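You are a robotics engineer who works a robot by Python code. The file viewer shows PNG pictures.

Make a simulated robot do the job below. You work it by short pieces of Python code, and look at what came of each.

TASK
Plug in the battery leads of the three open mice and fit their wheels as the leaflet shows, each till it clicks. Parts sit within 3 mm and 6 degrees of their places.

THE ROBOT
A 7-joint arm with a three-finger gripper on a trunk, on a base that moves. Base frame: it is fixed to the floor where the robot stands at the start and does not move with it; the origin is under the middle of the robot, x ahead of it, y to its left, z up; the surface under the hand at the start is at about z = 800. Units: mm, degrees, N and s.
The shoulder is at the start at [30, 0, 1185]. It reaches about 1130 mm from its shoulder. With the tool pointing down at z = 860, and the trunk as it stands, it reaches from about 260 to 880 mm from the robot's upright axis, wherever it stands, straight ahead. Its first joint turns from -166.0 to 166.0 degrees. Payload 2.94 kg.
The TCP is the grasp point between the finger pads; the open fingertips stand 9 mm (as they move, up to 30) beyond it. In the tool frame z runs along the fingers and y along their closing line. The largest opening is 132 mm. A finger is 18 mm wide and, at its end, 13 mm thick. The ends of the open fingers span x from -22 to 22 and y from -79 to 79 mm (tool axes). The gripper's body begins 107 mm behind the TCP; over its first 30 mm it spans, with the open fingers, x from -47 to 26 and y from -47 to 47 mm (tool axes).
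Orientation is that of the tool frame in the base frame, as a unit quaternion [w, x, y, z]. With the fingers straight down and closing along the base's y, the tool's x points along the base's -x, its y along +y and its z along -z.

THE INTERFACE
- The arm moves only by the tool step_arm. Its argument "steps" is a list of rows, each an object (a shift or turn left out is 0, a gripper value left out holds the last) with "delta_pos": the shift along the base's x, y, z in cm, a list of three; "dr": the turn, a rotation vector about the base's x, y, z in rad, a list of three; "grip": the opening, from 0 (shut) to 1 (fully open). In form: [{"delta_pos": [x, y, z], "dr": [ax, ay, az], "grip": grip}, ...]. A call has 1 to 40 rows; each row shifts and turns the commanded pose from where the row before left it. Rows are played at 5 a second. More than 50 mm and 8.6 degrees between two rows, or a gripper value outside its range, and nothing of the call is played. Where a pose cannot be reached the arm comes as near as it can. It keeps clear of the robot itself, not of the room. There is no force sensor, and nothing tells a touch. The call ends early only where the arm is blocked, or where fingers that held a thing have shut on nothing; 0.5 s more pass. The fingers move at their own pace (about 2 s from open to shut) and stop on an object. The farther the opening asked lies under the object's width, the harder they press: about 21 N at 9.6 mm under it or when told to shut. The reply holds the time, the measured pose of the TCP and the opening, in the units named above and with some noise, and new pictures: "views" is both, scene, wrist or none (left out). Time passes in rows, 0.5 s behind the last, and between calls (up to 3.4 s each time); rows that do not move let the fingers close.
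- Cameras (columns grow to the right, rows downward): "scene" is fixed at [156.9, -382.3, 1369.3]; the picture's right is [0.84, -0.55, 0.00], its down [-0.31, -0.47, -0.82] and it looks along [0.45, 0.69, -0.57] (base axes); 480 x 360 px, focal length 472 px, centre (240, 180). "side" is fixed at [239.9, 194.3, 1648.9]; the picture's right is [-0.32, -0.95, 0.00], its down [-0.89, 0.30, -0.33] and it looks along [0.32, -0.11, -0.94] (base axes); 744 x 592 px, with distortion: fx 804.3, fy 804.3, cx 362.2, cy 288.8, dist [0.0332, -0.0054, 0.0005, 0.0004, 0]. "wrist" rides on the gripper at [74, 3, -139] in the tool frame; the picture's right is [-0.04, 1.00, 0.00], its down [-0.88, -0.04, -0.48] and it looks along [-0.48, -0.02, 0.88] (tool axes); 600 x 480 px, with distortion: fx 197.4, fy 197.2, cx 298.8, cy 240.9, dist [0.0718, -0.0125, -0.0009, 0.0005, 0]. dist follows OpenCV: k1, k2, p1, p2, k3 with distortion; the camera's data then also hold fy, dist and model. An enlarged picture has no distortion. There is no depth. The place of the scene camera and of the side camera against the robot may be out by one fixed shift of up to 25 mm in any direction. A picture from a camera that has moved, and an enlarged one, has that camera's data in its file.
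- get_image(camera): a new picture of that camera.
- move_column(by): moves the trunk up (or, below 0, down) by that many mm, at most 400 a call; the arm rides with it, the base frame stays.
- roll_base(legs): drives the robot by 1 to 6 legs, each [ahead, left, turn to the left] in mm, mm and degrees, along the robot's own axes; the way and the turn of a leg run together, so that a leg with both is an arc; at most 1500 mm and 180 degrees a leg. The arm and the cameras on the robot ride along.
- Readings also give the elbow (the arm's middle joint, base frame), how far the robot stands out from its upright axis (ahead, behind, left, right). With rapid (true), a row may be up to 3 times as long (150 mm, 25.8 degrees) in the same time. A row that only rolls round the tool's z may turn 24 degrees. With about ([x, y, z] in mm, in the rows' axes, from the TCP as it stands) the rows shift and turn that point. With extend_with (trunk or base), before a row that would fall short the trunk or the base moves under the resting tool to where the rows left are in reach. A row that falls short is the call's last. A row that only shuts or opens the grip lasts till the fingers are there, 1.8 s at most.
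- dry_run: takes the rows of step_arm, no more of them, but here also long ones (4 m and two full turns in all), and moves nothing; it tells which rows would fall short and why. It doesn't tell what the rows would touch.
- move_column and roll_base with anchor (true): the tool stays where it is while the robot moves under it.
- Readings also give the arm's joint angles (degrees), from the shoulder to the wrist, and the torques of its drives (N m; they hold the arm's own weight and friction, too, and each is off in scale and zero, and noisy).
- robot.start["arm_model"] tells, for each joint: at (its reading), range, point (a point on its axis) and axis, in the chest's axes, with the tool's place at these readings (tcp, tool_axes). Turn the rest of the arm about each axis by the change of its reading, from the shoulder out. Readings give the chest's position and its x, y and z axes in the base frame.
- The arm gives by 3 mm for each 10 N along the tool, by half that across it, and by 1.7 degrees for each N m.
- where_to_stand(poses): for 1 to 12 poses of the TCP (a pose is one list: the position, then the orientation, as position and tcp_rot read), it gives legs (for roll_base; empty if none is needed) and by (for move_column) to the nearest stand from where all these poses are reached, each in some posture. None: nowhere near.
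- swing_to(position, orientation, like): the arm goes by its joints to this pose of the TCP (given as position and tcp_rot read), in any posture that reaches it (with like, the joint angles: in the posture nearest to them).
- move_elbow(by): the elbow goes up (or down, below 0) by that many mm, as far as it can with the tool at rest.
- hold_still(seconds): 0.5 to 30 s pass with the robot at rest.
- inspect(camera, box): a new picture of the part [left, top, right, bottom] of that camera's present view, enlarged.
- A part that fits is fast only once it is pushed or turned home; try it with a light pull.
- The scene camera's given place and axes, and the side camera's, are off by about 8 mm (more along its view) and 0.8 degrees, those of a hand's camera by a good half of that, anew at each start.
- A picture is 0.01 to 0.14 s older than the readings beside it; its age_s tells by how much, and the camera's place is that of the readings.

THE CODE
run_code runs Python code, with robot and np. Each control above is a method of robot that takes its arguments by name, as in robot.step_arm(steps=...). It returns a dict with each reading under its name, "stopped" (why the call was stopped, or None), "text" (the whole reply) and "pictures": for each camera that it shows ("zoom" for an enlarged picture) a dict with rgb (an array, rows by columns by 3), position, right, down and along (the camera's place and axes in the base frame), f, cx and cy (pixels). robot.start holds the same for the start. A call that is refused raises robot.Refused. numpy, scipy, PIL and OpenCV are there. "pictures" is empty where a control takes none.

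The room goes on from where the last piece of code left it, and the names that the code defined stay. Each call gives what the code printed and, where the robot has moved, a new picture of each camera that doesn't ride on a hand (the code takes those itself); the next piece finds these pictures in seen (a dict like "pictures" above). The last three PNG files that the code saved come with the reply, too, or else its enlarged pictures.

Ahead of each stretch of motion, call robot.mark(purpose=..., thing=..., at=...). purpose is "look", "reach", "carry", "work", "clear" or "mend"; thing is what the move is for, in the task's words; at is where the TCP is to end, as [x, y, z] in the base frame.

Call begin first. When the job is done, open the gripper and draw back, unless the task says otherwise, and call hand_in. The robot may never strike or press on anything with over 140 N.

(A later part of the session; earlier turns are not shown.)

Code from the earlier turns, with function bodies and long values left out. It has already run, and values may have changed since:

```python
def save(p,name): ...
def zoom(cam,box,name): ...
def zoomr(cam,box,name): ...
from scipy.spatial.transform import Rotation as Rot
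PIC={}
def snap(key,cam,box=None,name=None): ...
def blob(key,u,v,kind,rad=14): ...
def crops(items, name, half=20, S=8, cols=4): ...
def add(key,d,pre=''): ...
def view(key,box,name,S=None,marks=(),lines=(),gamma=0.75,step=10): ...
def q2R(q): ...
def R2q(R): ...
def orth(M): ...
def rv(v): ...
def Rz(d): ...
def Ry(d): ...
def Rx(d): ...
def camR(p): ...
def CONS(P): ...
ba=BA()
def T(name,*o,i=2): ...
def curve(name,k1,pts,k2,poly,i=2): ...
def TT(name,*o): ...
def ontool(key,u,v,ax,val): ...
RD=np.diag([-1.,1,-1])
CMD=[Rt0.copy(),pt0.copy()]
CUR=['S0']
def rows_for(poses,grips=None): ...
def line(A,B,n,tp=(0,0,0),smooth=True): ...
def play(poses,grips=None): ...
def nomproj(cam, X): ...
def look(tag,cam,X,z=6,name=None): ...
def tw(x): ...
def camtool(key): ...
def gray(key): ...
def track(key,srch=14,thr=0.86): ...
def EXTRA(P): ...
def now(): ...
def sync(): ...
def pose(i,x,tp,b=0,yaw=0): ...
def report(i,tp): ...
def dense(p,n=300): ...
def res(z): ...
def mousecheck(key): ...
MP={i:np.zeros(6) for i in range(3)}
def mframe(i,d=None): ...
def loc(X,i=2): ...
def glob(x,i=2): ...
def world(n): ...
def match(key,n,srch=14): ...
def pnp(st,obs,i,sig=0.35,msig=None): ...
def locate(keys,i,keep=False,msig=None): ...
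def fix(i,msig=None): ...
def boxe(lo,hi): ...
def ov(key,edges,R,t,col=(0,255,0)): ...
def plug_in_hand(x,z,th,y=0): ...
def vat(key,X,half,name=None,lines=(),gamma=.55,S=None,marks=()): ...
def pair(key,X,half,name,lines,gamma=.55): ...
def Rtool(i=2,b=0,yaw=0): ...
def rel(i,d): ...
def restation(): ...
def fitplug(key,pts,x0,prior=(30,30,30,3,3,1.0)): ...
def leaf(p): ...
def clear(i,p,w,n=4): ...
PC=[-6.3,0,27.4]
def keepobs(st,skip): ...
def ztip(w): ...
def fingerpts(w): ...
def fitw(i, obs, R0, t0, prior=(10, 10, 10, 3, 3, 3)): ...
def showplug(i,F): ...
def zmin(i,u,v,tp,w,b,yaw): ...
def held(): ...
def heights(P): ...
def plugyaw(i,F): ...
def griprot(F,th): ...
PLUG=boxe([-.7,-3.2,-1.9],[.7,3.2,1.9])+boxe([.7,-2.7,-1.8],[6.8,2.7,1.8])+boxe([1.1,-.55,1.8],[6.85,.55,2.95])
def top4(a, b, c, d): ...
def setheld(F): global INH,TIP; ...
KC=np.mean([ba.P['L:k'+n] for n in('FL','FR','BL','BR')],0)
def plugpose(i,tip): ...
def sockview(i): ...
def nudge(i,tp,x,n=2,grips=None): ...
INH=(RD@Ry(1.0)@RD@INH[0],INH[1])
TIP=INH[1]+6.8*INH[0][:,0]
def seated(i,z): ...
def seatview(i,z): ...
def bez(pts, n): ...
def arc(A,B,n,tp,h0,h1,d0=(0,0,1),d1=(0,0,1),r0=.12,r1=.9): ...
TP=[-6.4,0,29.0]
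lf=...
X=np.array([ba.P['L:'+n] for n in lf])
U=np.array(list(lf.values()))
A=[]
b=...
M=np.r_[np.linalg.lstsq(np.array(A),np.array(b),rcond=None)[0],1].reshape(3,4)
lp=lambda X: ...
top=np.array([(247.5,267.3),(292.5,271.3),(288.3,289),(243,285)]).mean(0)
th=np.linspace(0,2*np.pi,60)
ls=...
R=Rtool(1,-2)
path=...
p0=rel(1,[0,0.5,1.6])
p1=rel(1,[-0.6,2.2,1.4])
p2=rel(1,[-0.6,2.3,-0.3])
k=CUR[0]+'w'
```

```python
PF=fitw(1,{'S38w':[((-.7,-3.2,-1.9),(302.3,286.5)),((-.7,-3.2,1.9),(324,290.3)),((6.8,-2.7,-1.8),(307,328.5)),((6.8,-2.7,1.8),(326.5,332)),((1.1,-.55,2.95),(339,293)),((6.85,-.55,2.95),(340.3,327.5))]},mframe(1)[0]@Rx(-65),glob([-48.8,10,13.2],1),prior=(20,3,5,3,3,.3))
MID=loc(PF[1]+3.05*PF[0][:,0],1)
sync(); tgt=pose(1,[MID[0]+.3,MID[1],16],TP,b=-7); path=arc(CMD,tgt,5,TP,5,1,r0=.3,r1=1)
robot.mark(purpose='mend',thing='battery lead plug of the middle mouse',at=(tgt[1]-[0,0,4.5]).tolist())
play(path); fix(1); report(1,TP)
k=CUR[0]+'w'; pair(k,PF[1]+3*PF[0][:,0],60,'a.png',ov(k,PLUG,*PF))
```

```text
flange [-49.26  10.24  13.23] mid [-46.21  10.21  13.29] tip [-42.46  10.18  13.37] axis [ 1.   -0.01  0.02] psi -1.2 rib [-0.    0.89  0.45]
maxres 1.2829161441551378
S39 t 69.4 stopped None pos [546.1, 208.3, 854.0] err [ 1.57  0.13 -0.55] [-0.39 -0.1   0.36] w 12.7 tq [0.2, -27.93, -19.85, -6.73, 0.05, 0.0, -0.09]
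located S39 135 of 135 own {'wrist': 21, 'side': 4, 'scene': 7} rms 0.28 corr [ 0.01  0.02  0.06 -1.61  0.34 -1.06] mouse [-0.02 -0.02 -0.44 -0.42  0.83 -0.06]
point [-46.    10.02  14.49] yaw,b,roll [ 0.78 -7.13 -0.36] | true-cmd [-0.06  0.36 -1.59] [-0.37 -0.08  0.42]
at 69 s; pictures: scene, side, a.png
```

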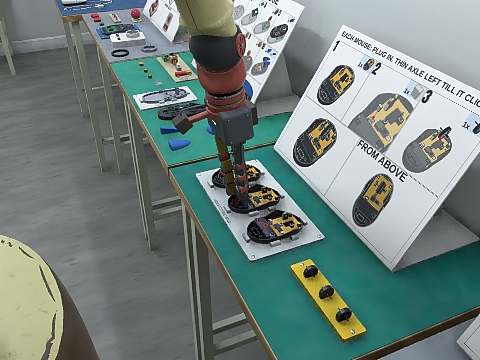

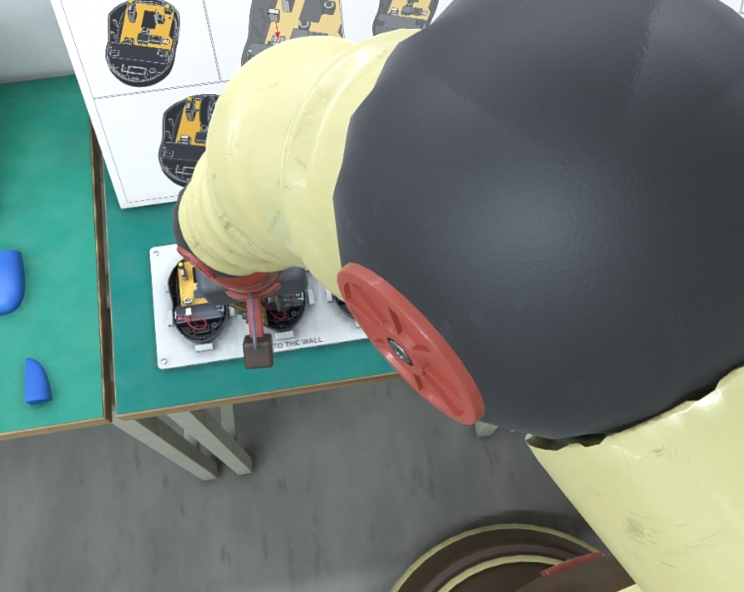

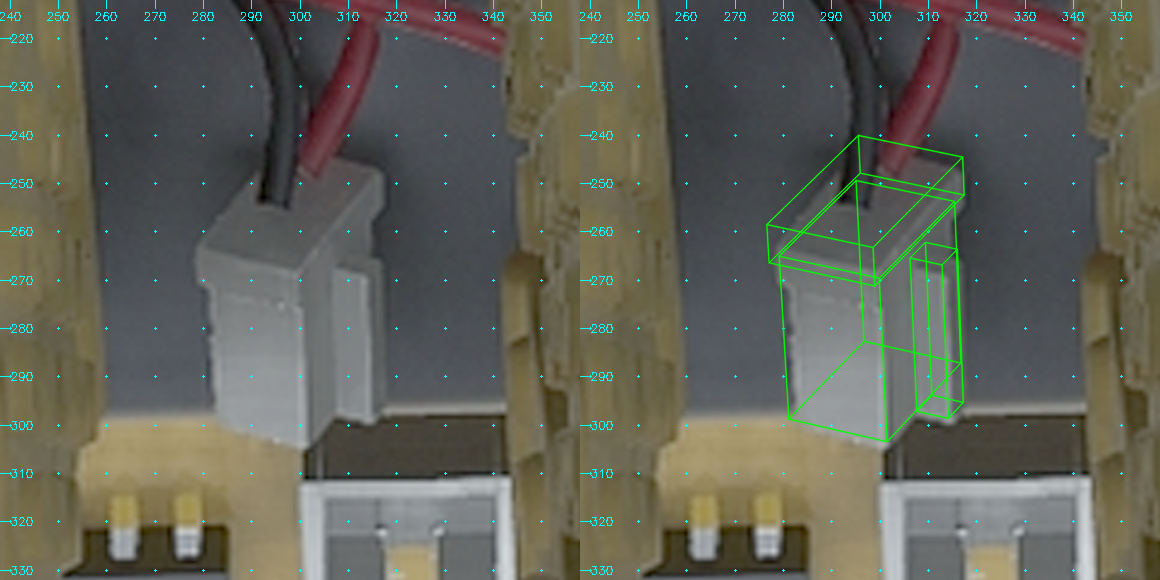

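```python
sync(); p1=rel(1,[0.6,0,-2.8])
play(line(CMD,p1,2)+[p1,p1,p1,p1],[None,None,0.8,None,None,None]); fix(1); report(1,TP)
vat(CUR[0]+'w',tw([-6,0,27]),45,'c.png');
```

```text
S40 t 71.1 stopped None pos [546.0, 207.9, 850.6] err [ 0.92 -0.64  0.46] [-0.01  0.09 -0.06] w 3.5 tq [0.29, -27.28, -20.59, -6.79, 0.0, -0.07, -0.14]
located S40 124 of 127 own {'wrist': 19, 'side': 4, 'scene': 6} rms 0.26 corr [-0.04 -0.03  0.06 -0.74  0.14  0.  ] mouse [-0.06 -0.03 -0.39 -0.86 -0.63 -0.03]
point [-44.71  10.99  12.13] yaw,b,roll [ 0.78 -7.08 -0.41] | true-cmd [ 0.24 -0.5   0.45] [-0.05  0.06 -0.01]
at 71 s; pictures: scene, side, c.png
```

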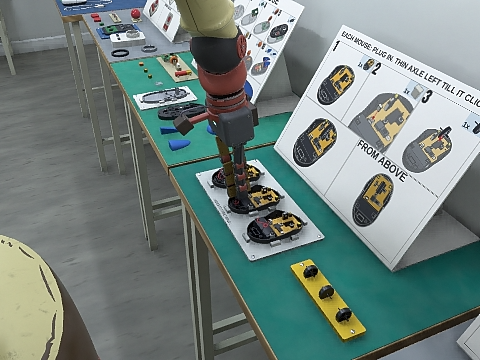

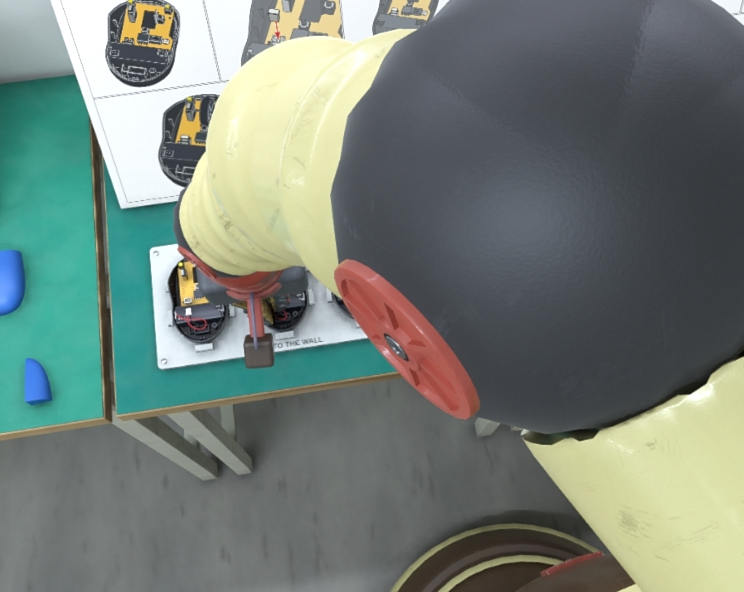

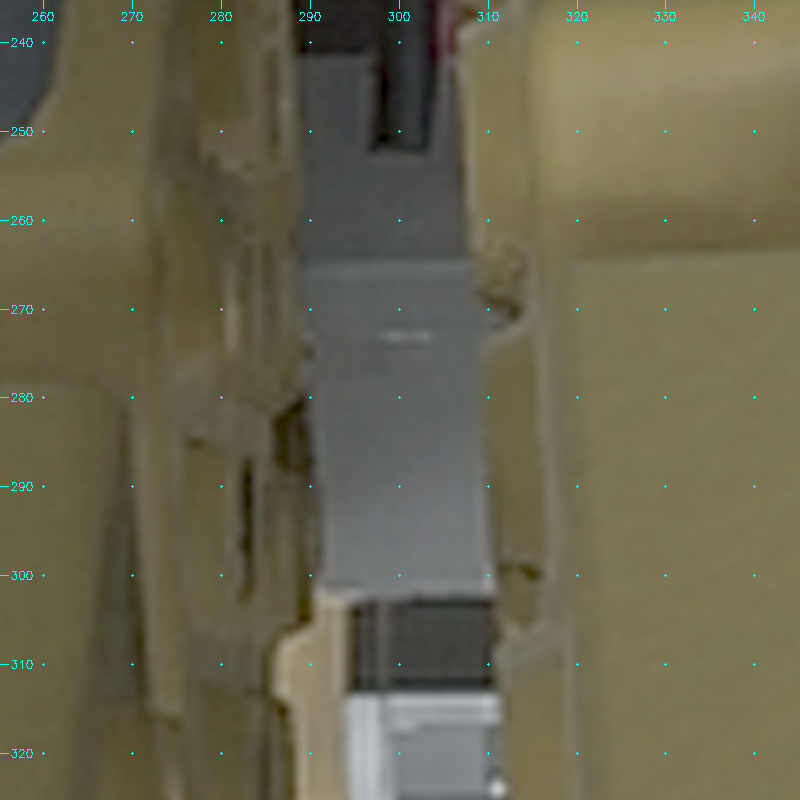

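```python
x,F=fitplug(CUR[0]+'w',[((-.7,-3.2,0),(300,264.6)),((6.8,-2.7,0),(301.5,302.3)),((-.7,-1.15,0),(300,252))],[-90,7,0,-2.4,0,28],prior=(1,2,1,3,.3,.3)); setheld(F)
sync(); tgt=pose(1,[-44.2,4,17.6],PC,b=40); up=rel(1,[0,0,4]); path=line(up,tgt,10,PC)
path=[(R,t+np.array([0,0,3*np.sin(np.pi*(k+1)/10)])) for k,(R,t) in enumerate(path)]
print([clear(1,p,4,1) for p in path],leaf(tgt)); print(robot.dry_run(steps=rows_for([up]+path))['text'])
robot.mark(purpose='carry',thing='battery lead plug of the middle mouse',at=tgt[1].tolist())
play([up]+path); fix(1); report(1,PC); print(clear(1,now(),12)); showplug(1,held())
def heldview(h=45):
    for tag,nm in(('w','a.png'),('s','b.png')):
        k=CUR[0]+tag; pair(k,held()[1]+3*held()[0][:,0],h,nm,ov(k,PLUG,*held()))
heldview()
```

```text
plug roll,th,yaw,x,y,z [-89.93   9.02  -1.02  -2.14   0.2   27.88] res 3.124936518578153
in hand [-2.14  0.2  27.88] [  9.02  -1.02 -89.93]
[[(5.5, 'blockL')], [(7.0, 'blockL')], [(8.7, 'blockL')], [(8.8, 'bat')], [(8.2, 'bat')], [(7.1, 'bat')], [(5.9, 'bat')], [(4.3, 'bat')], [(2.9, 'sock')], [(1.7, 'bat')]] [88.0, 74.0, 60.0, 207.0]
every row is in reach
S41 t 73.7 stopped None pos [566.7, 196.9, 852.9] err [-0.23 -0.24 -0.23] [-0.3   0.21 -0.33] w 3.5 tq [1.39, -37.24, -22.3, -9.13, 0.53, 1.54, -0.11]
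located S41 126 of 126 own {'wrist': 4, 'side': 8, 'scene': 6} rms 0.27 corr [ 0.02 -0.04  0.01  0.53  0.72  0.11] mouse [ 0.02 -0.03 -0.4  -0.9  -0.64 -0.05]
point [-44.     4.49  17.52] yaw,b,roll [-0.98 40.12 -0.4 ] | true-cmd [ 0.16  0.45 -0.09] [-0.28  0.17 -0.33]
[(0.8, 'bat'), (1.0, 'sock'), (5.9, 'pcb'), (12.1, 'blockL')]
flange [-47.49   4.72  19.83] mid [-45.49   4.64  17.52] tip [-43.04   4.55  14.69] axis [ 0.65 -0.03 -0.76] psi 49.1 rib [ 0.02  1.   -0.02]
at 74 s; pictures: scene, side, a.png, b.png
```

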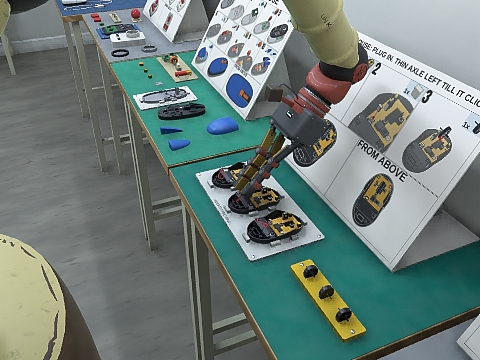

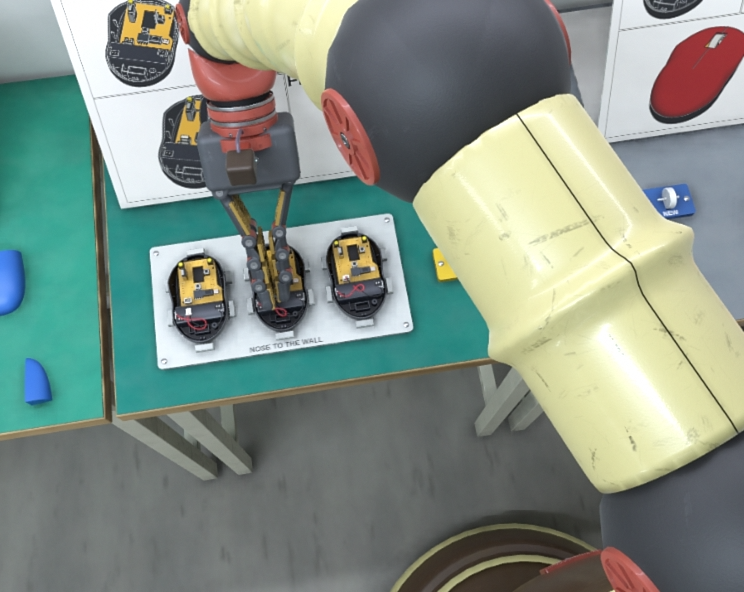

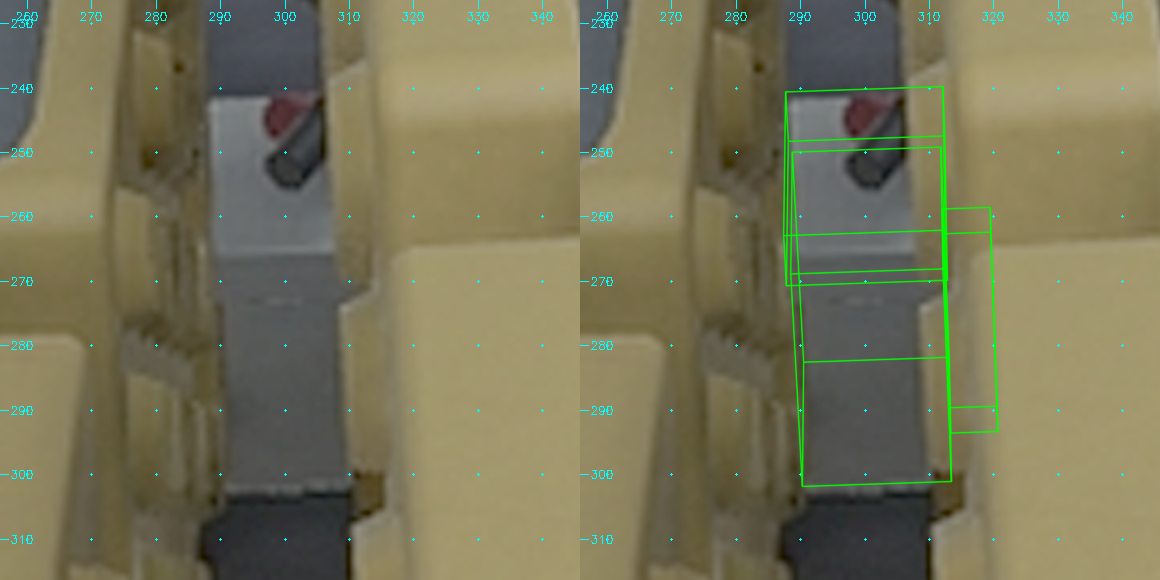

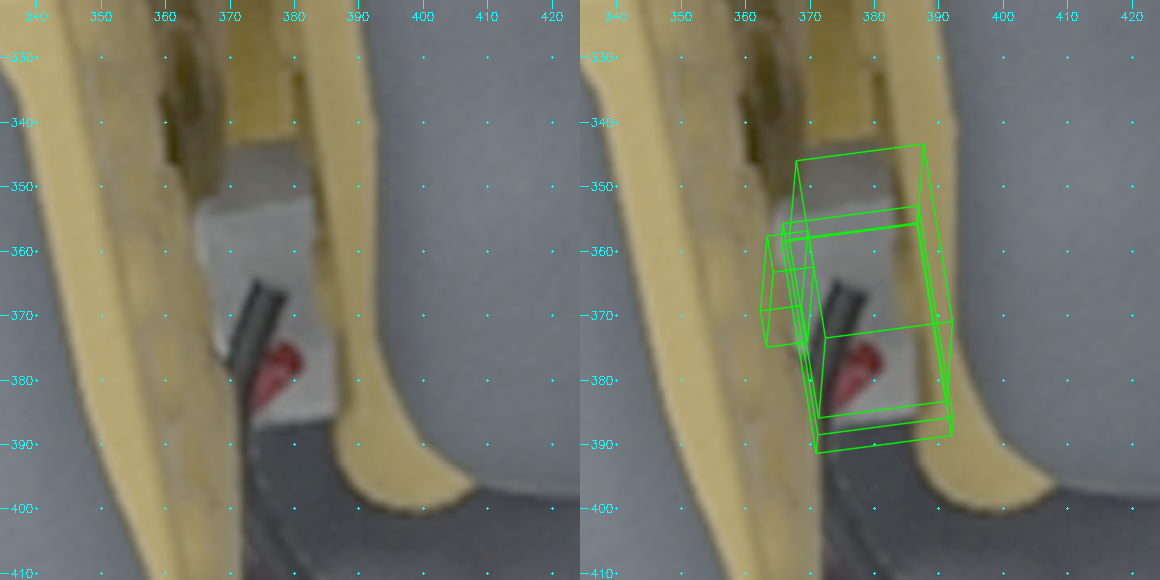

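```python
LP=[-6.4,0,26.5]; F=held(); PF=(rv(F[0][:,2]*np.radians(2))@F[0],F[1]+ba.mouse(1)[0]@np.array([0.5,0,-2.9]))
sync(); p0=rel(1,[0,0,-0.4]); tgt=pose(1,[-45.4,4.8,15.7],LP,b=-10); path=line(p0,tgt,10,LP)
path=[(R,t+np.array([0,0,2.5*np.sin(np.pi*(k+1)/10)**.7 if k<9 else 0])) for k,(R,t) in enumerate(path)]
play([p0,p0,p0],[None,12,None])
robot.mark(purpose='reach',thing='battery lead plug of the middle mouse',at=tgt[1].tolist())
play(path); fix(1); report(1,LP); print(clear(1,now(),12))
pair(CUR[0]+'w',tw(PC),55,'a.png',ov(CUR[0]+'w',PLUG,*PF))
```

```text
S42 t 75.1 stopped None pos [566.9, 196.7, 852.5] err [-0.33 -0.92 -0.11] [-0.02  0.04 -0.01] w 11.8 tq [0.46, -36.79, -22.12, -8.95, 0.48, 1.58, -0.12]
S43 t 78.0 stopped None pos [541.9, 201.4, 852.4] err [-0.61 -0.81  1.24] [0.29 0.08 0.18] w 11.8 tq [0.14, -26.4, -19.92, -7.19, -0.02, -0.17, -0.05]
located S43 120 of 121 own {'wrist': 15, 'side': 1, 'scene': 8} rms 0.29 corr [-0.03 -0.04  0.02 -0.15  0.21 -0.73] mouse [ 0.   -0.   -0.12 -0.88  0.17 -0.03]
point [-46.09   3.49  16.16] yaw,b,roll [-0.24 -9.93  0.25] | true-cmd [-0.69 -0.57  0.49] [0.25 0.03 0.2 ]
[(1.2, 'blockL'), (1.9, 'bat'), (5.7, 'recv'), (6.5, 'wall')]
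at 78 s; pictures: scene, side, a.png
```

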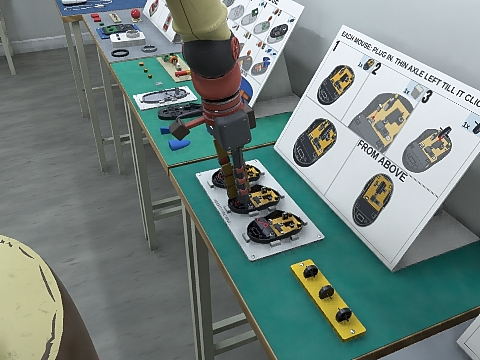

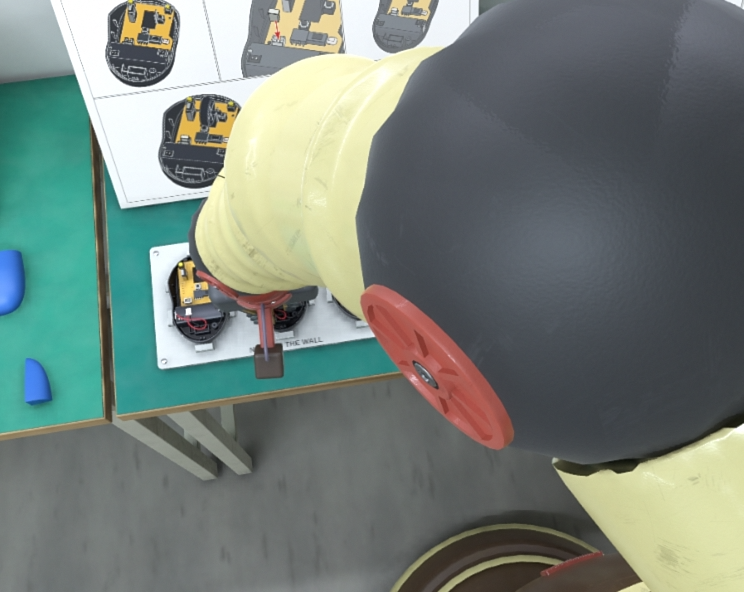

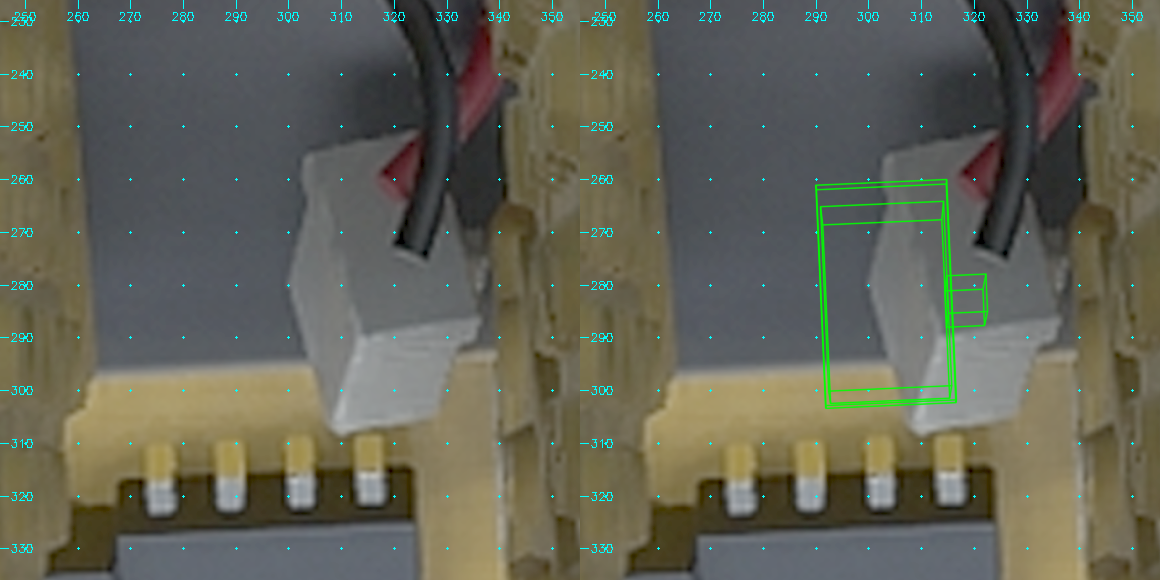

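```python
PF=fitw(1,{'S43w':[((-.7,3.2,-1.9),(303,255.5)),((-.7,-3.2,-1.9),(313.5,289.5)),((-.7,-3.2,1.9),(336.5,285.7)),((6.8,-2.7,-1.8),(308.5,308.8)),((6.8,-2.7,1.8),(328.5,304.3)),((6.8,2.7,-1.8),(300,279)),((-.7,-1.15,0),(323,274))]},PF[0],PF[1]+[0,2,-1.3],prior=(30,30,30,4,4,.3))
def lowest(i,F):
    P=np.array([a for e in PLUG[12:24] for a in e]); return loc(P@F[0].T+F[1],i)[:,2].min()
print(lowest(1,PF))
restation(); fix(1); pair(CUR[0]+'w',tw(PC),55,'a.png',ov(CUR[0]+'w',PLUG,*PF))
R,t=now(); print((PF[1]-t)@R,(PF[1]+3.05*PF[0][:,0]-t)@R,(PF[1]+PF[0]@np.array([2,0,2.95])-t)@R)
```

```text
flange [-47.67   6.58  15.38] mid [-45.     6.12  13.98] tip [-41.72   5.55  12.25] axis [ 0.88 -0.15 -0.46] psi 27.4 rib [ 0.03  0.96 -0.26]
maxres 1.9298973695849782
9.491073210381211
located S44 118 of 119 own {'wrist': 14, 'side': 1, 'scene': 8} rms 0.23 corr [-0.01 -0.01 -0.    0.    0.01 -0.  ] mouse [ 0.01 -0.01 -0.12 -0.88  0.17 -0.03]
[-4.69  3.08 27.01] [-7.08  2.61 28.85] [-6.2   5.62 29.01]
at 78 s; pictures: a.png
```

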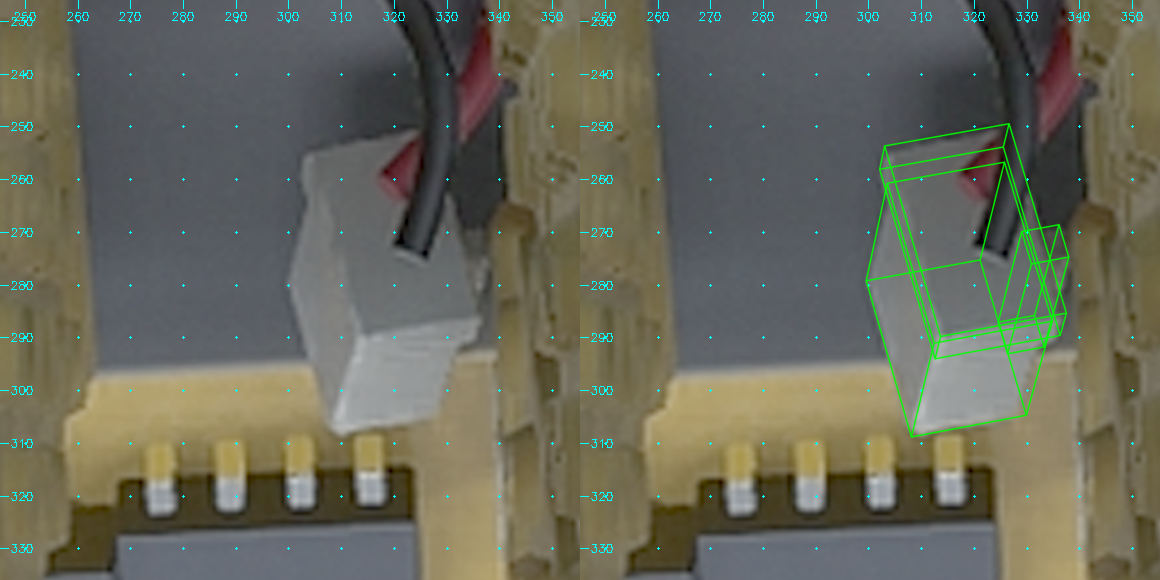

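```python
sync(); p0=rel(1,[0.3,2.6,0]); p1=rel(1,[0.6,2.8,-1.5])
play([p0,p1,p1,p1,p1,p1],[None,None,0.8,None,None,None]); fix(1); report(1,LP)
vat(CUR[0]+'w',tw([-6,0,27]),45,'c.png');
```

```text
S45 t 80.1 stopped None pos [543.1, 202.9, 850.8] err [ 0.29 -1.38  0.63] [-0.17  0.19 -0.04] w 4.9 tq [1.15, -26.31, -19.17, -7.81, -0.15, -0.23, 0.02]
located S45 106 of 106 own {'wrist': 3, 'side': 1, 'scene': 8} rms 0.26 corr [ 0.07 -0.03  0.04 -0.18  0.43 -0.19] mouse [ 0.   -0.03 -0.16 -0.89  0.15 -0.02]
point [-45.26   5.33  15.08] yaw,b,roll [-0.21 -9.8   0.1 ] | true-cmd [ 0.21 -0.98  0.42] [-0.11  0.16  0.  ]
at 80 s; pictures: scene, side, c.png
```

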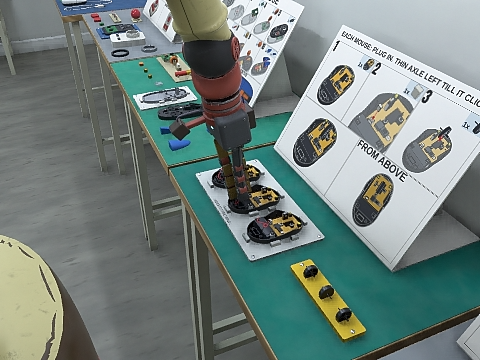

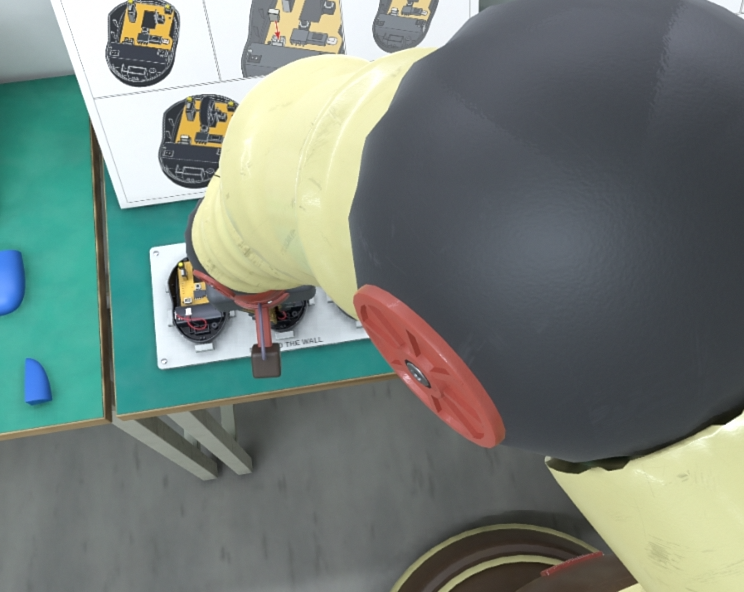

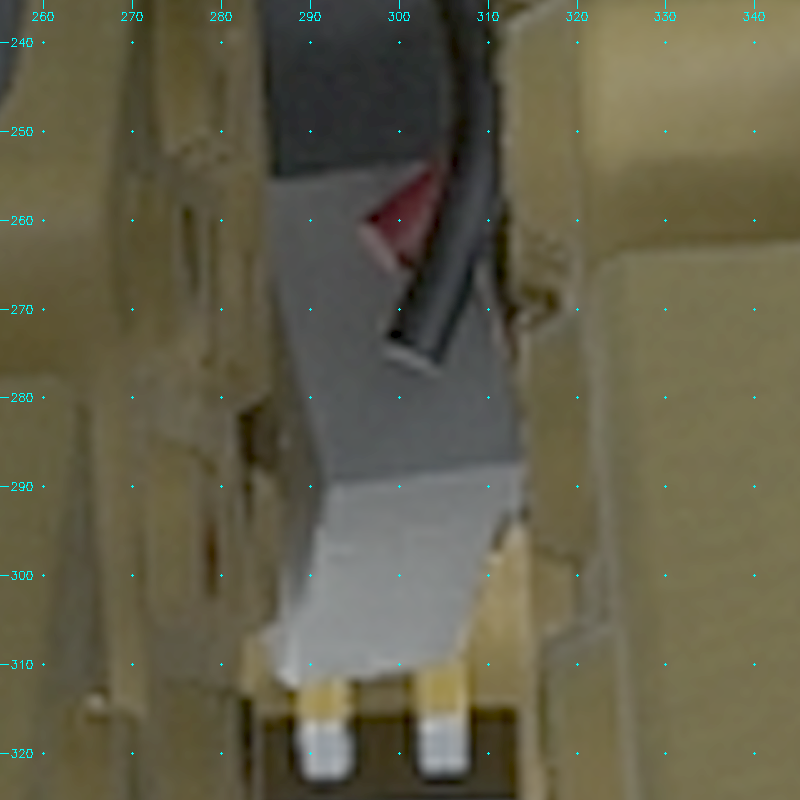

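```python
restation(); fix(1); k=CUR[0]+'w'
PF=fitw(1,{k:[((-.7,3.2,-1.9),(283.5,255.7)),((-.7,-3.2,-1.9),(292,289.8)),((-.7,-3.2,1.9),(315.8,287)),((6.8,-2.7,-1.8),(286.8,312.8)),((6.8,-2.7,1.8),(307.5,309.5)),((-.7,-1.15,0),(301.5,275.5))]},PF[0],PF[1]+[0,-.8,.4],prior=(30,30,30,4,4,.3))
setheld(PF); pair(k,tw(PC),45,'a.png',ov(k,PLUG,*PF))
def plugpose(i,tip,yaw=0):
    R=ba.mouse(i)[0]@Rz(MP[i][2]+yaw)@Ry(90)@INH[0].T; return R,glob(tip,i)-R@TIP
def eul(i,R): return Rot.from_matrix(ba.mouse(i)[0].T@R@RD).as_euler('ZYX',degrees=True)
sync()
for yaw in(0,10,20,30,40):
    p=plugpose(1,[-43,4,12],yaw); print(yaw,eul(1,p[0]),clear(1,p,13),leaf(p),'regrip',zmin(1,-43,4,LP,13,21,yaw), robot.dry_run(steps=rows_for(line(CMD,p,20,TIP)))['text'])
```

```text
located S46 103 of 105 own {'wrist': 3, 'side': 1, 'scene': 8} rms 0.24 corr [-0.02  0.01  0.    0.01  0.02  0.01] mouse [ 0.   -0.02 -0.16 -0.89  0.15 -0.02]
flange [-47.65   5.29  15.64] mid [-44.88   4.74  14.49] tip [-41.48   4.07  13.06] axis [ 0.91 -0.18 -0.38] psi 22.3 rib [ 0.09  0.96 -0.25]
maxres 1.356010705092558
in hand [-4.14 -0.05 25.55] [  32.45  -10.36 -101.35]
0 [-85.72  56.11  18.82] [(-0.3, 'bat'), (1.2, 'chip'), (3.5, 'pcb'), (4.6, 'blockR')] [284.0, 186.0, 219.0, 275.0] regrip (14.3, [(0.0, 'bat'), (1.1, 'sock'), (4.9, 'blockL')]) every row is in reach
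10 [-75.72  56.11  18.82] [(0.5, 'bat'), (1.0, 'chip'), (3.5, 'pcb'), (7.7, 'recv')] [247.0, 165.0, 190.0, 260.0] regrip (15.2, [(0.0, 'bat'), (2.2, 'sock'), (6.8, 'blockL')]) every row is in reach
20 [-65.72  56.11  18.82] [(0.5, 'bat'), (0.8, 'chip'), (3.5, 'pcb'), (7.7, 'recv')] [209.0, 145.0, 160.0, 244.0] regrip (16.3, [(0.0, 'bat'), (3.3, 'sock'), (4.5, 'blockL')]) every row is in reach
30 [-55.72  56.11  18.82] [(0.5, 'bat'), (0.5, 'chip'), (3.5, 'pcb'), (9.9, 'termR')] [171.0, 124.0, 131.0, 228.0] regrip (17.6, [(0.0, 'bat'), (0.8, 'termL'), (4.7, 'blockL')]) every row is in reach
40 [-45.72  56.11  18.82] [(0.4, 'bat'), (0.5, 'chip'), (3.5, 'pcb'), (5.6, 'sc')] [135.0, 105.0, 103.0, 212.0] regrip (19.0, [(0.0, 'termL'), (0.8, 'bat'), (4.8, 'blockL')]) every row is in reach
at 80 s; pictures: scene, side, a.png
```

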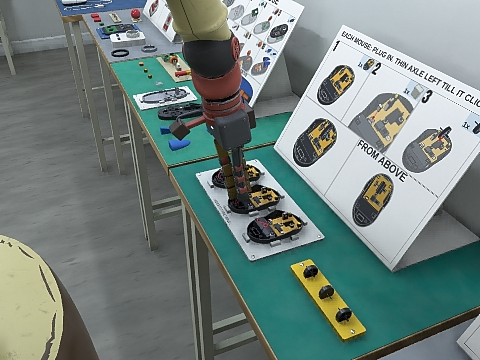

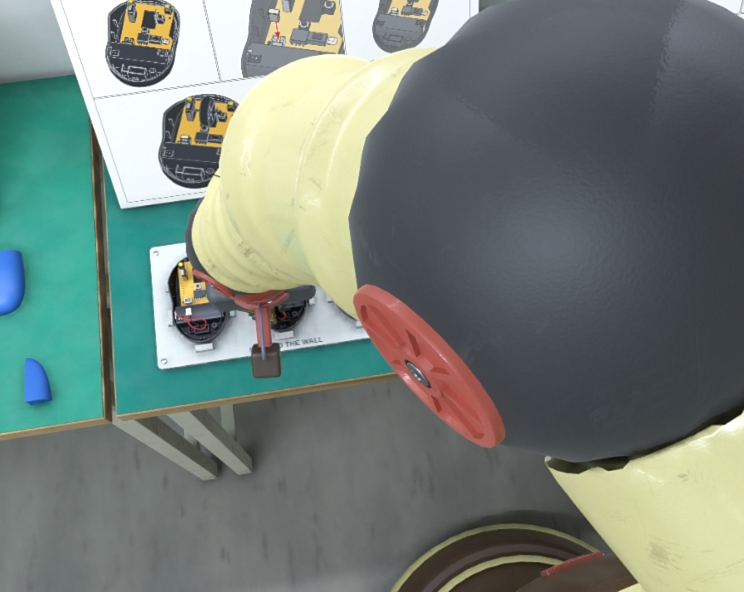

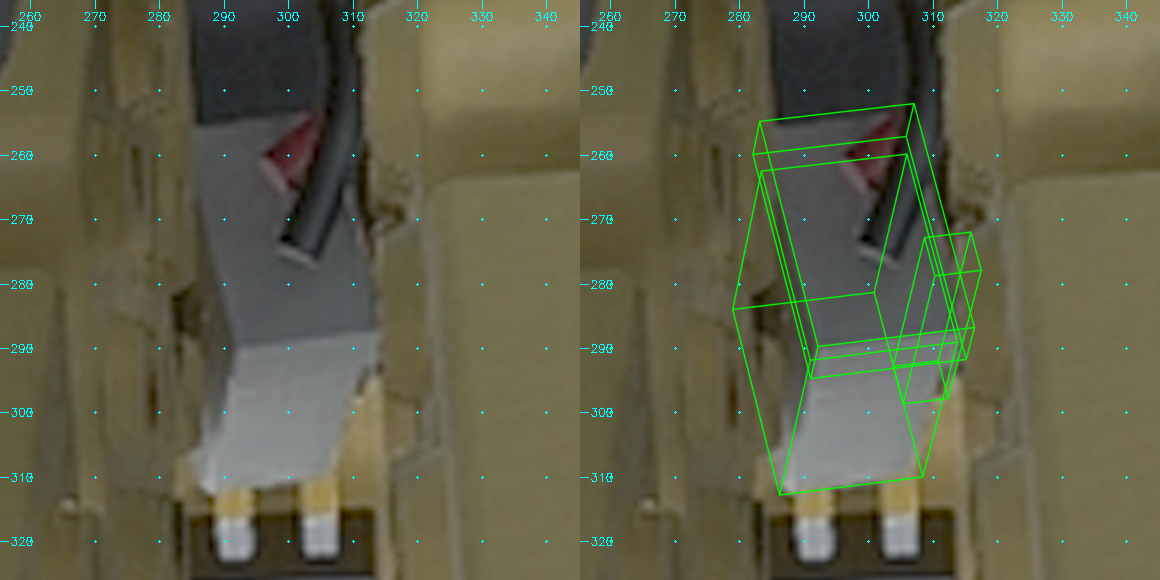

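```python
sync(); tgt=plugpose(1,[-43,4,15],8); up=rel(1,[0,0,4]); n=20
path=[up]+[(R,t+np.array([0,0,5*np.sin(np.pi*(j+1)/n)**.8 if j<n-1 else 0])) for j,(R,t) in enumerate(line(up,tgt,n,TIP))]
print([clear(1,p,5,1)[0] for p in path],min(min(leaf(p)) for p in path)); print(robot.dry_run(steps=rows_for(path))['text'])
robot.mark(purpose='carry',thing='battery lead plug of the middle mouse',at=(tgt[1]-[0,0,3]).tolist())
r=play(path); print(r['joint angles']); fix(1); report(1,TIP); showplug(1,held()); print(clear(1,now(),13))
def heldview(h=45):
    for tag,nm in(('w','a.png'),('s','b.png'),('c','c.png')):
        k=CUR[0]+tag; pair(k,held()[1]+3*held()[0][:,0],h,nm,ov(k,PLUG,*held()))
heldview()
```

```text
[(5.5, 'bat'), (6.6, 'bat'), (7.5, 'bat'), (8.3, 'bat'), (9.0, 'bat'), (9.6, 'bat'), (9.9, 'bat'), (9.8, 'bat'), (9.5, 'bat'), (9.2, 'bat'), (8.9, 'bat'), (8.6, 'bat'), (8.4, 'bat'), (8.1, 'bat'), (7.9, 'bat'), (7.6, 'bat'), (6.9, 'bat'), (3.3, 'bat'), (0.6, 'bat'), (-1.3, 'bat'), (-2.5, 'bat')] 161.0
every row is in reach
S47 t 85.0 stopped None pos [550.9, 181.9, 849.2] err [ 2.64  0.21 -0.04] [-0.46 -0.33 -0.31] w 4.9 tq [-0.41, -23.5, -15.64, -2.73, -0.5, 1.88, -0.03]
[4.2, 24.8, 54.5, 90.0, 99.1, 55.7, -0.5]
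located S47 95 of 97 own {'wrist': 16, 'side': 16, 'scene': 0} rms 0.24 corr [-0.09  0.02  0.05 -1.3  -0.82 -1.78] mouse [ 0.   -0.07 -0.64 -0.97 -0.17  0.  ]
point [-41.26   3.61  13.03] yaw,b,roll [-77.55  55.54  19.32] | true-cmd [ 1.67 -0.61 -1.95] [-0.55 -0.31 -0.26]
flange [-41.3    3.67  19.83] mid [-41.28   3.65  16.78] tip [-41.26   3.61  13.03] axis [ 0.01 -0.01 -1.  ] psi 89.4 rib [0.99 0.14 0.  ]
[(1.3, 'bat'), (2.0, 'chip'), (4.7, 'pcb'), (9.8, 'recv')]
at 85 s; pictures: scene, side, a.png, b.png, c.png
```

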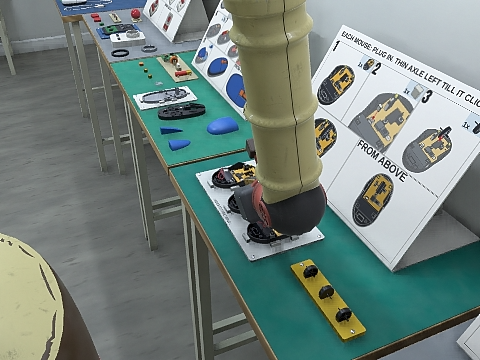

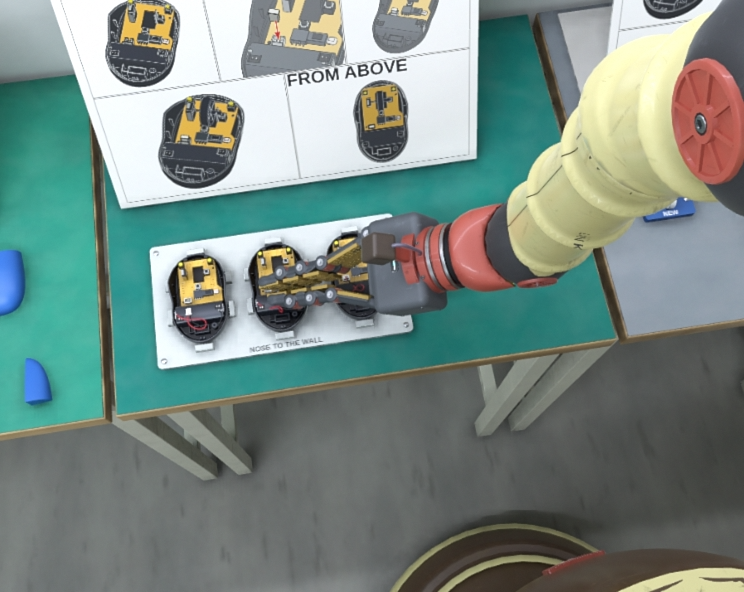

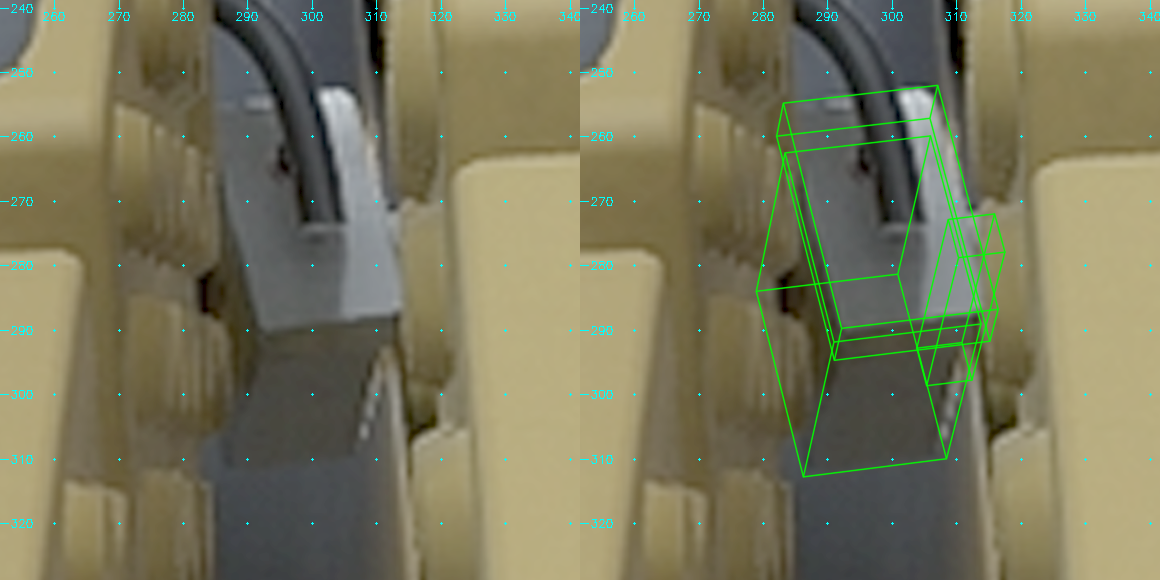

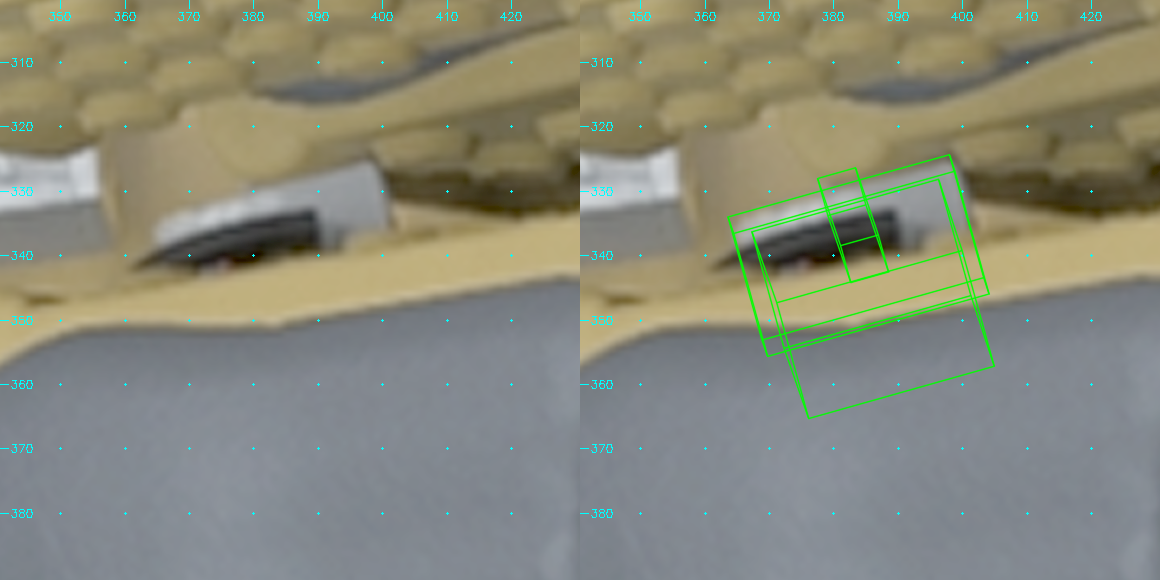

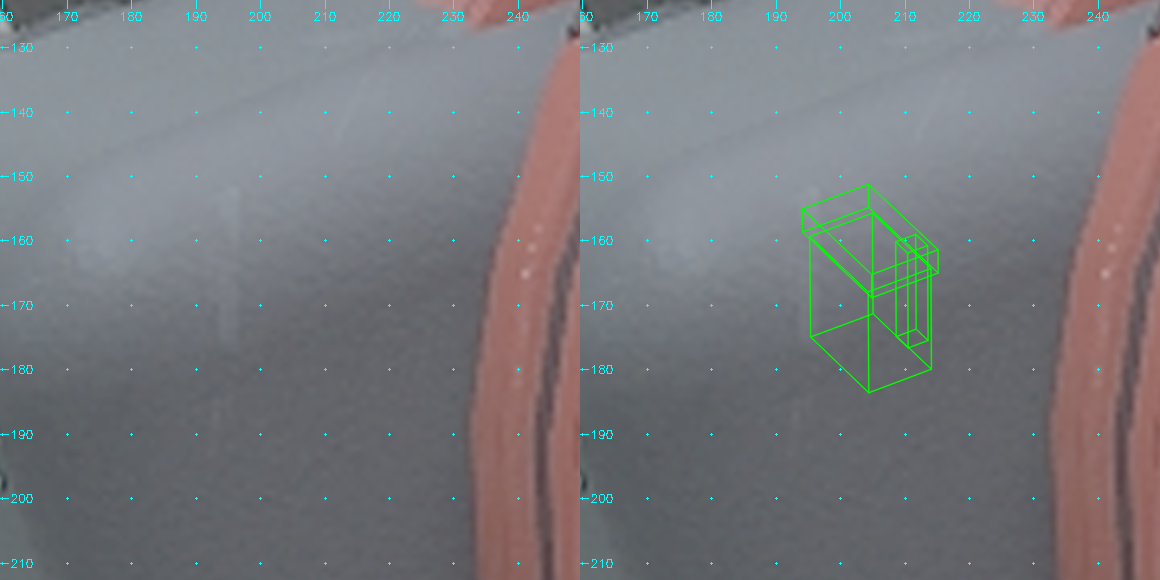

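```python
F=held(); PF=(F[0],F[1]-[0,0,2.9]); sync(); p0=rel(1,[0,0,0]); print(clear(1,p0,15))
play([p0,p0],[15,None]); fix(1); report(1,TIP)
def pfview(h=45):
    for tag,nm in(('w','a.png'),('s','b.png'),('c','c.png')):
        k=CUR[0]+tag; pair(k,PF[1]+3*PF[0][:,0],h,nm,ov(k,PLUG,*PF))
pfview(55); save(PIC[CUR[0]+'s'],'c.png')
```

```text
[(1.1, 'bat'), (1.8, 'chip'), (4.8, 'pcb'), (8.3, 'recv')]
S48 t 86.2 stopped None pos [548.0, 182.0, 847.9] err [-1.6   0.92  0.48] [0.21 0.28 0.21] w 15.1 tq [0.88, -25.22, -18.29, -4.55, 0.27, 2.17, -0.11]
located S48 89 of 90 own {'wrist': 8, 'side': 14, 'scene': 0} rms 0.25 corr [-0.01  0.09 -0.23 -0.11  0.27 -0.51] mouse [-0.02 -0.03 -0.58 -0.91 -0.04 -0.02]
point [-43.38   4.43  13.04] yaw,b,roll [-78.1   55.76  18.68] | true-cmd [-2.05  0.95 -0.01] [ 0.2   0.37 -0.02]
at 86 s; pictures: scene, side, a.png, b.png, c.png
```

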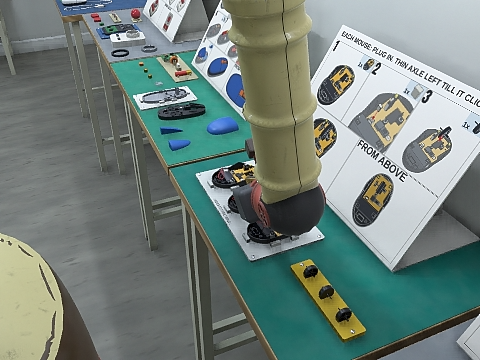

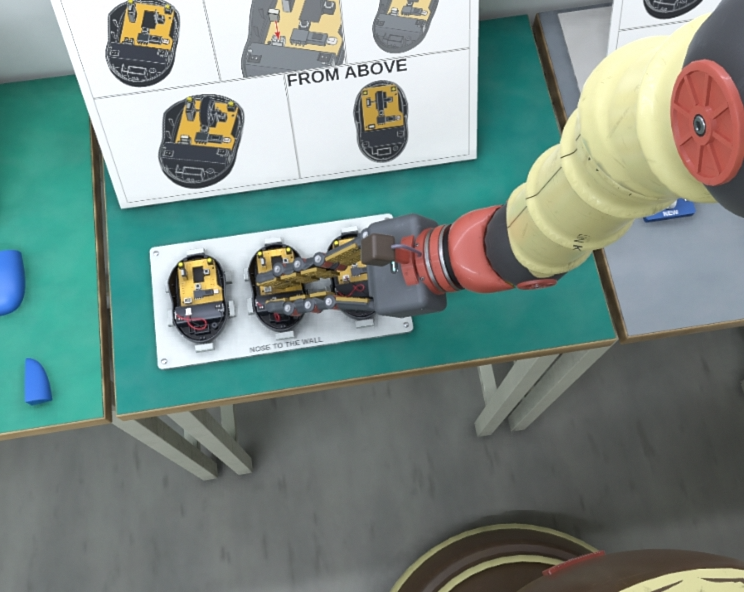

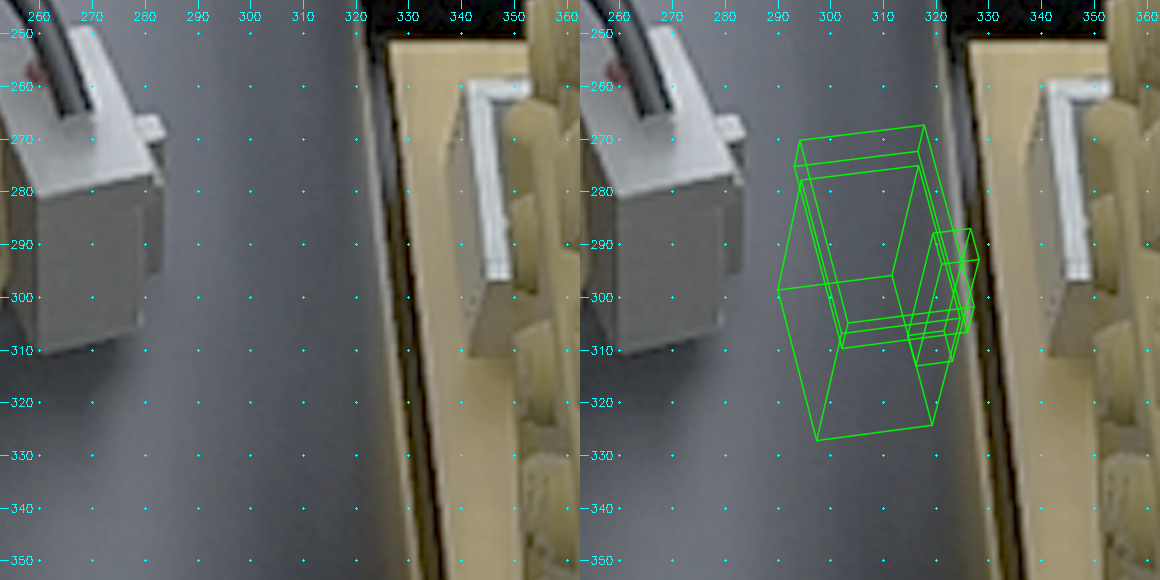

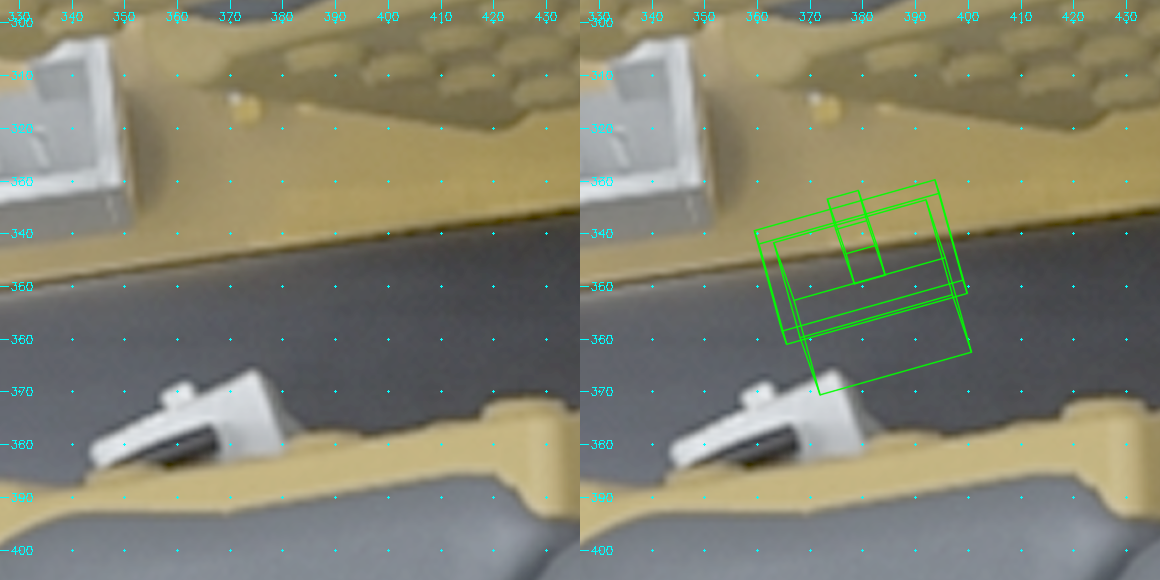

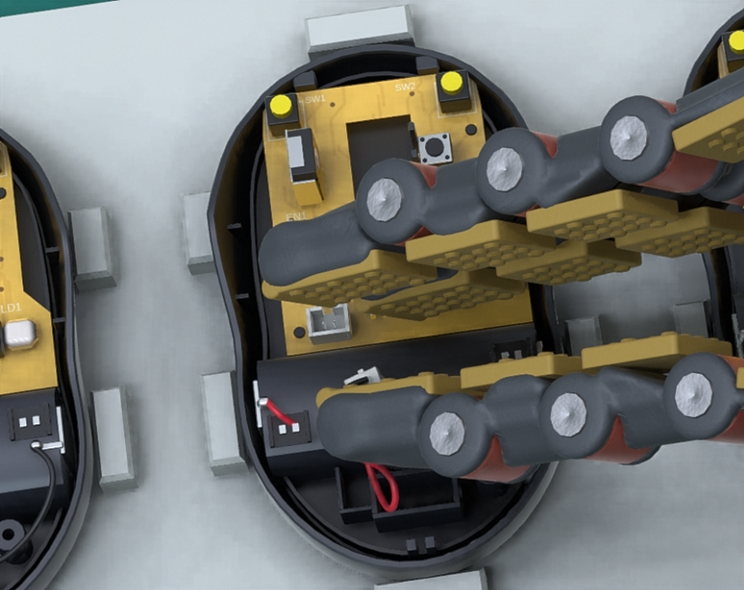

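```python
restation(); fix(1); kw,ks=CUR[0]+'w',CUR[0]+'s'
PF=fitw(1,{'S48w':[((-.7,3.2,1.9),(269.5,248.5)),((-.7,-3.2,-1.9),(259.5,281)),((-.7,-3.2,1.9),(282,276.3)),((6.8,-2.7,-1.8),(259.5,311)),((6.8,-2.7,1.8),(280,306)),((1.1,-.55,2.95),(284,269.5)),((6.85,-.55,2.95),(283,295))],
 'S48s':[((-.7,3.2,1.9),(343.5,380.5)),((-.7,-3.2,1.9),(375,366)),((1.1,0,2.95),(359.5,369))]},PF[0],glob([-48,7.5,17],1),prior=(30,30,30,4,4,3))
print(lowest(1,PF)); pfview(55); save(PIC[kw],'c.png')
```

```text
located S49 88 of 90 own {'wrist': 8, 'side': 14, 'scene': 0} rms 0.21 corr [ 0.01  0.    0.    0.01  0.01 -0.03] mouse [-0.02 -0.03 -0.58 -0.91 -0.04 -0.02]
flange [-48.28   7.12  17.37] mid [-48.     6.57  14.38] tip [-47.65   5.89  10.71] axis [ 0.09 -0.18 -0.98] psi 78.3 rib [0.97 0.24 0.05]
maxres 1.1778058216810336
10.09541300036061
at 86 s; pictures: a.png, b.png, c.png
```

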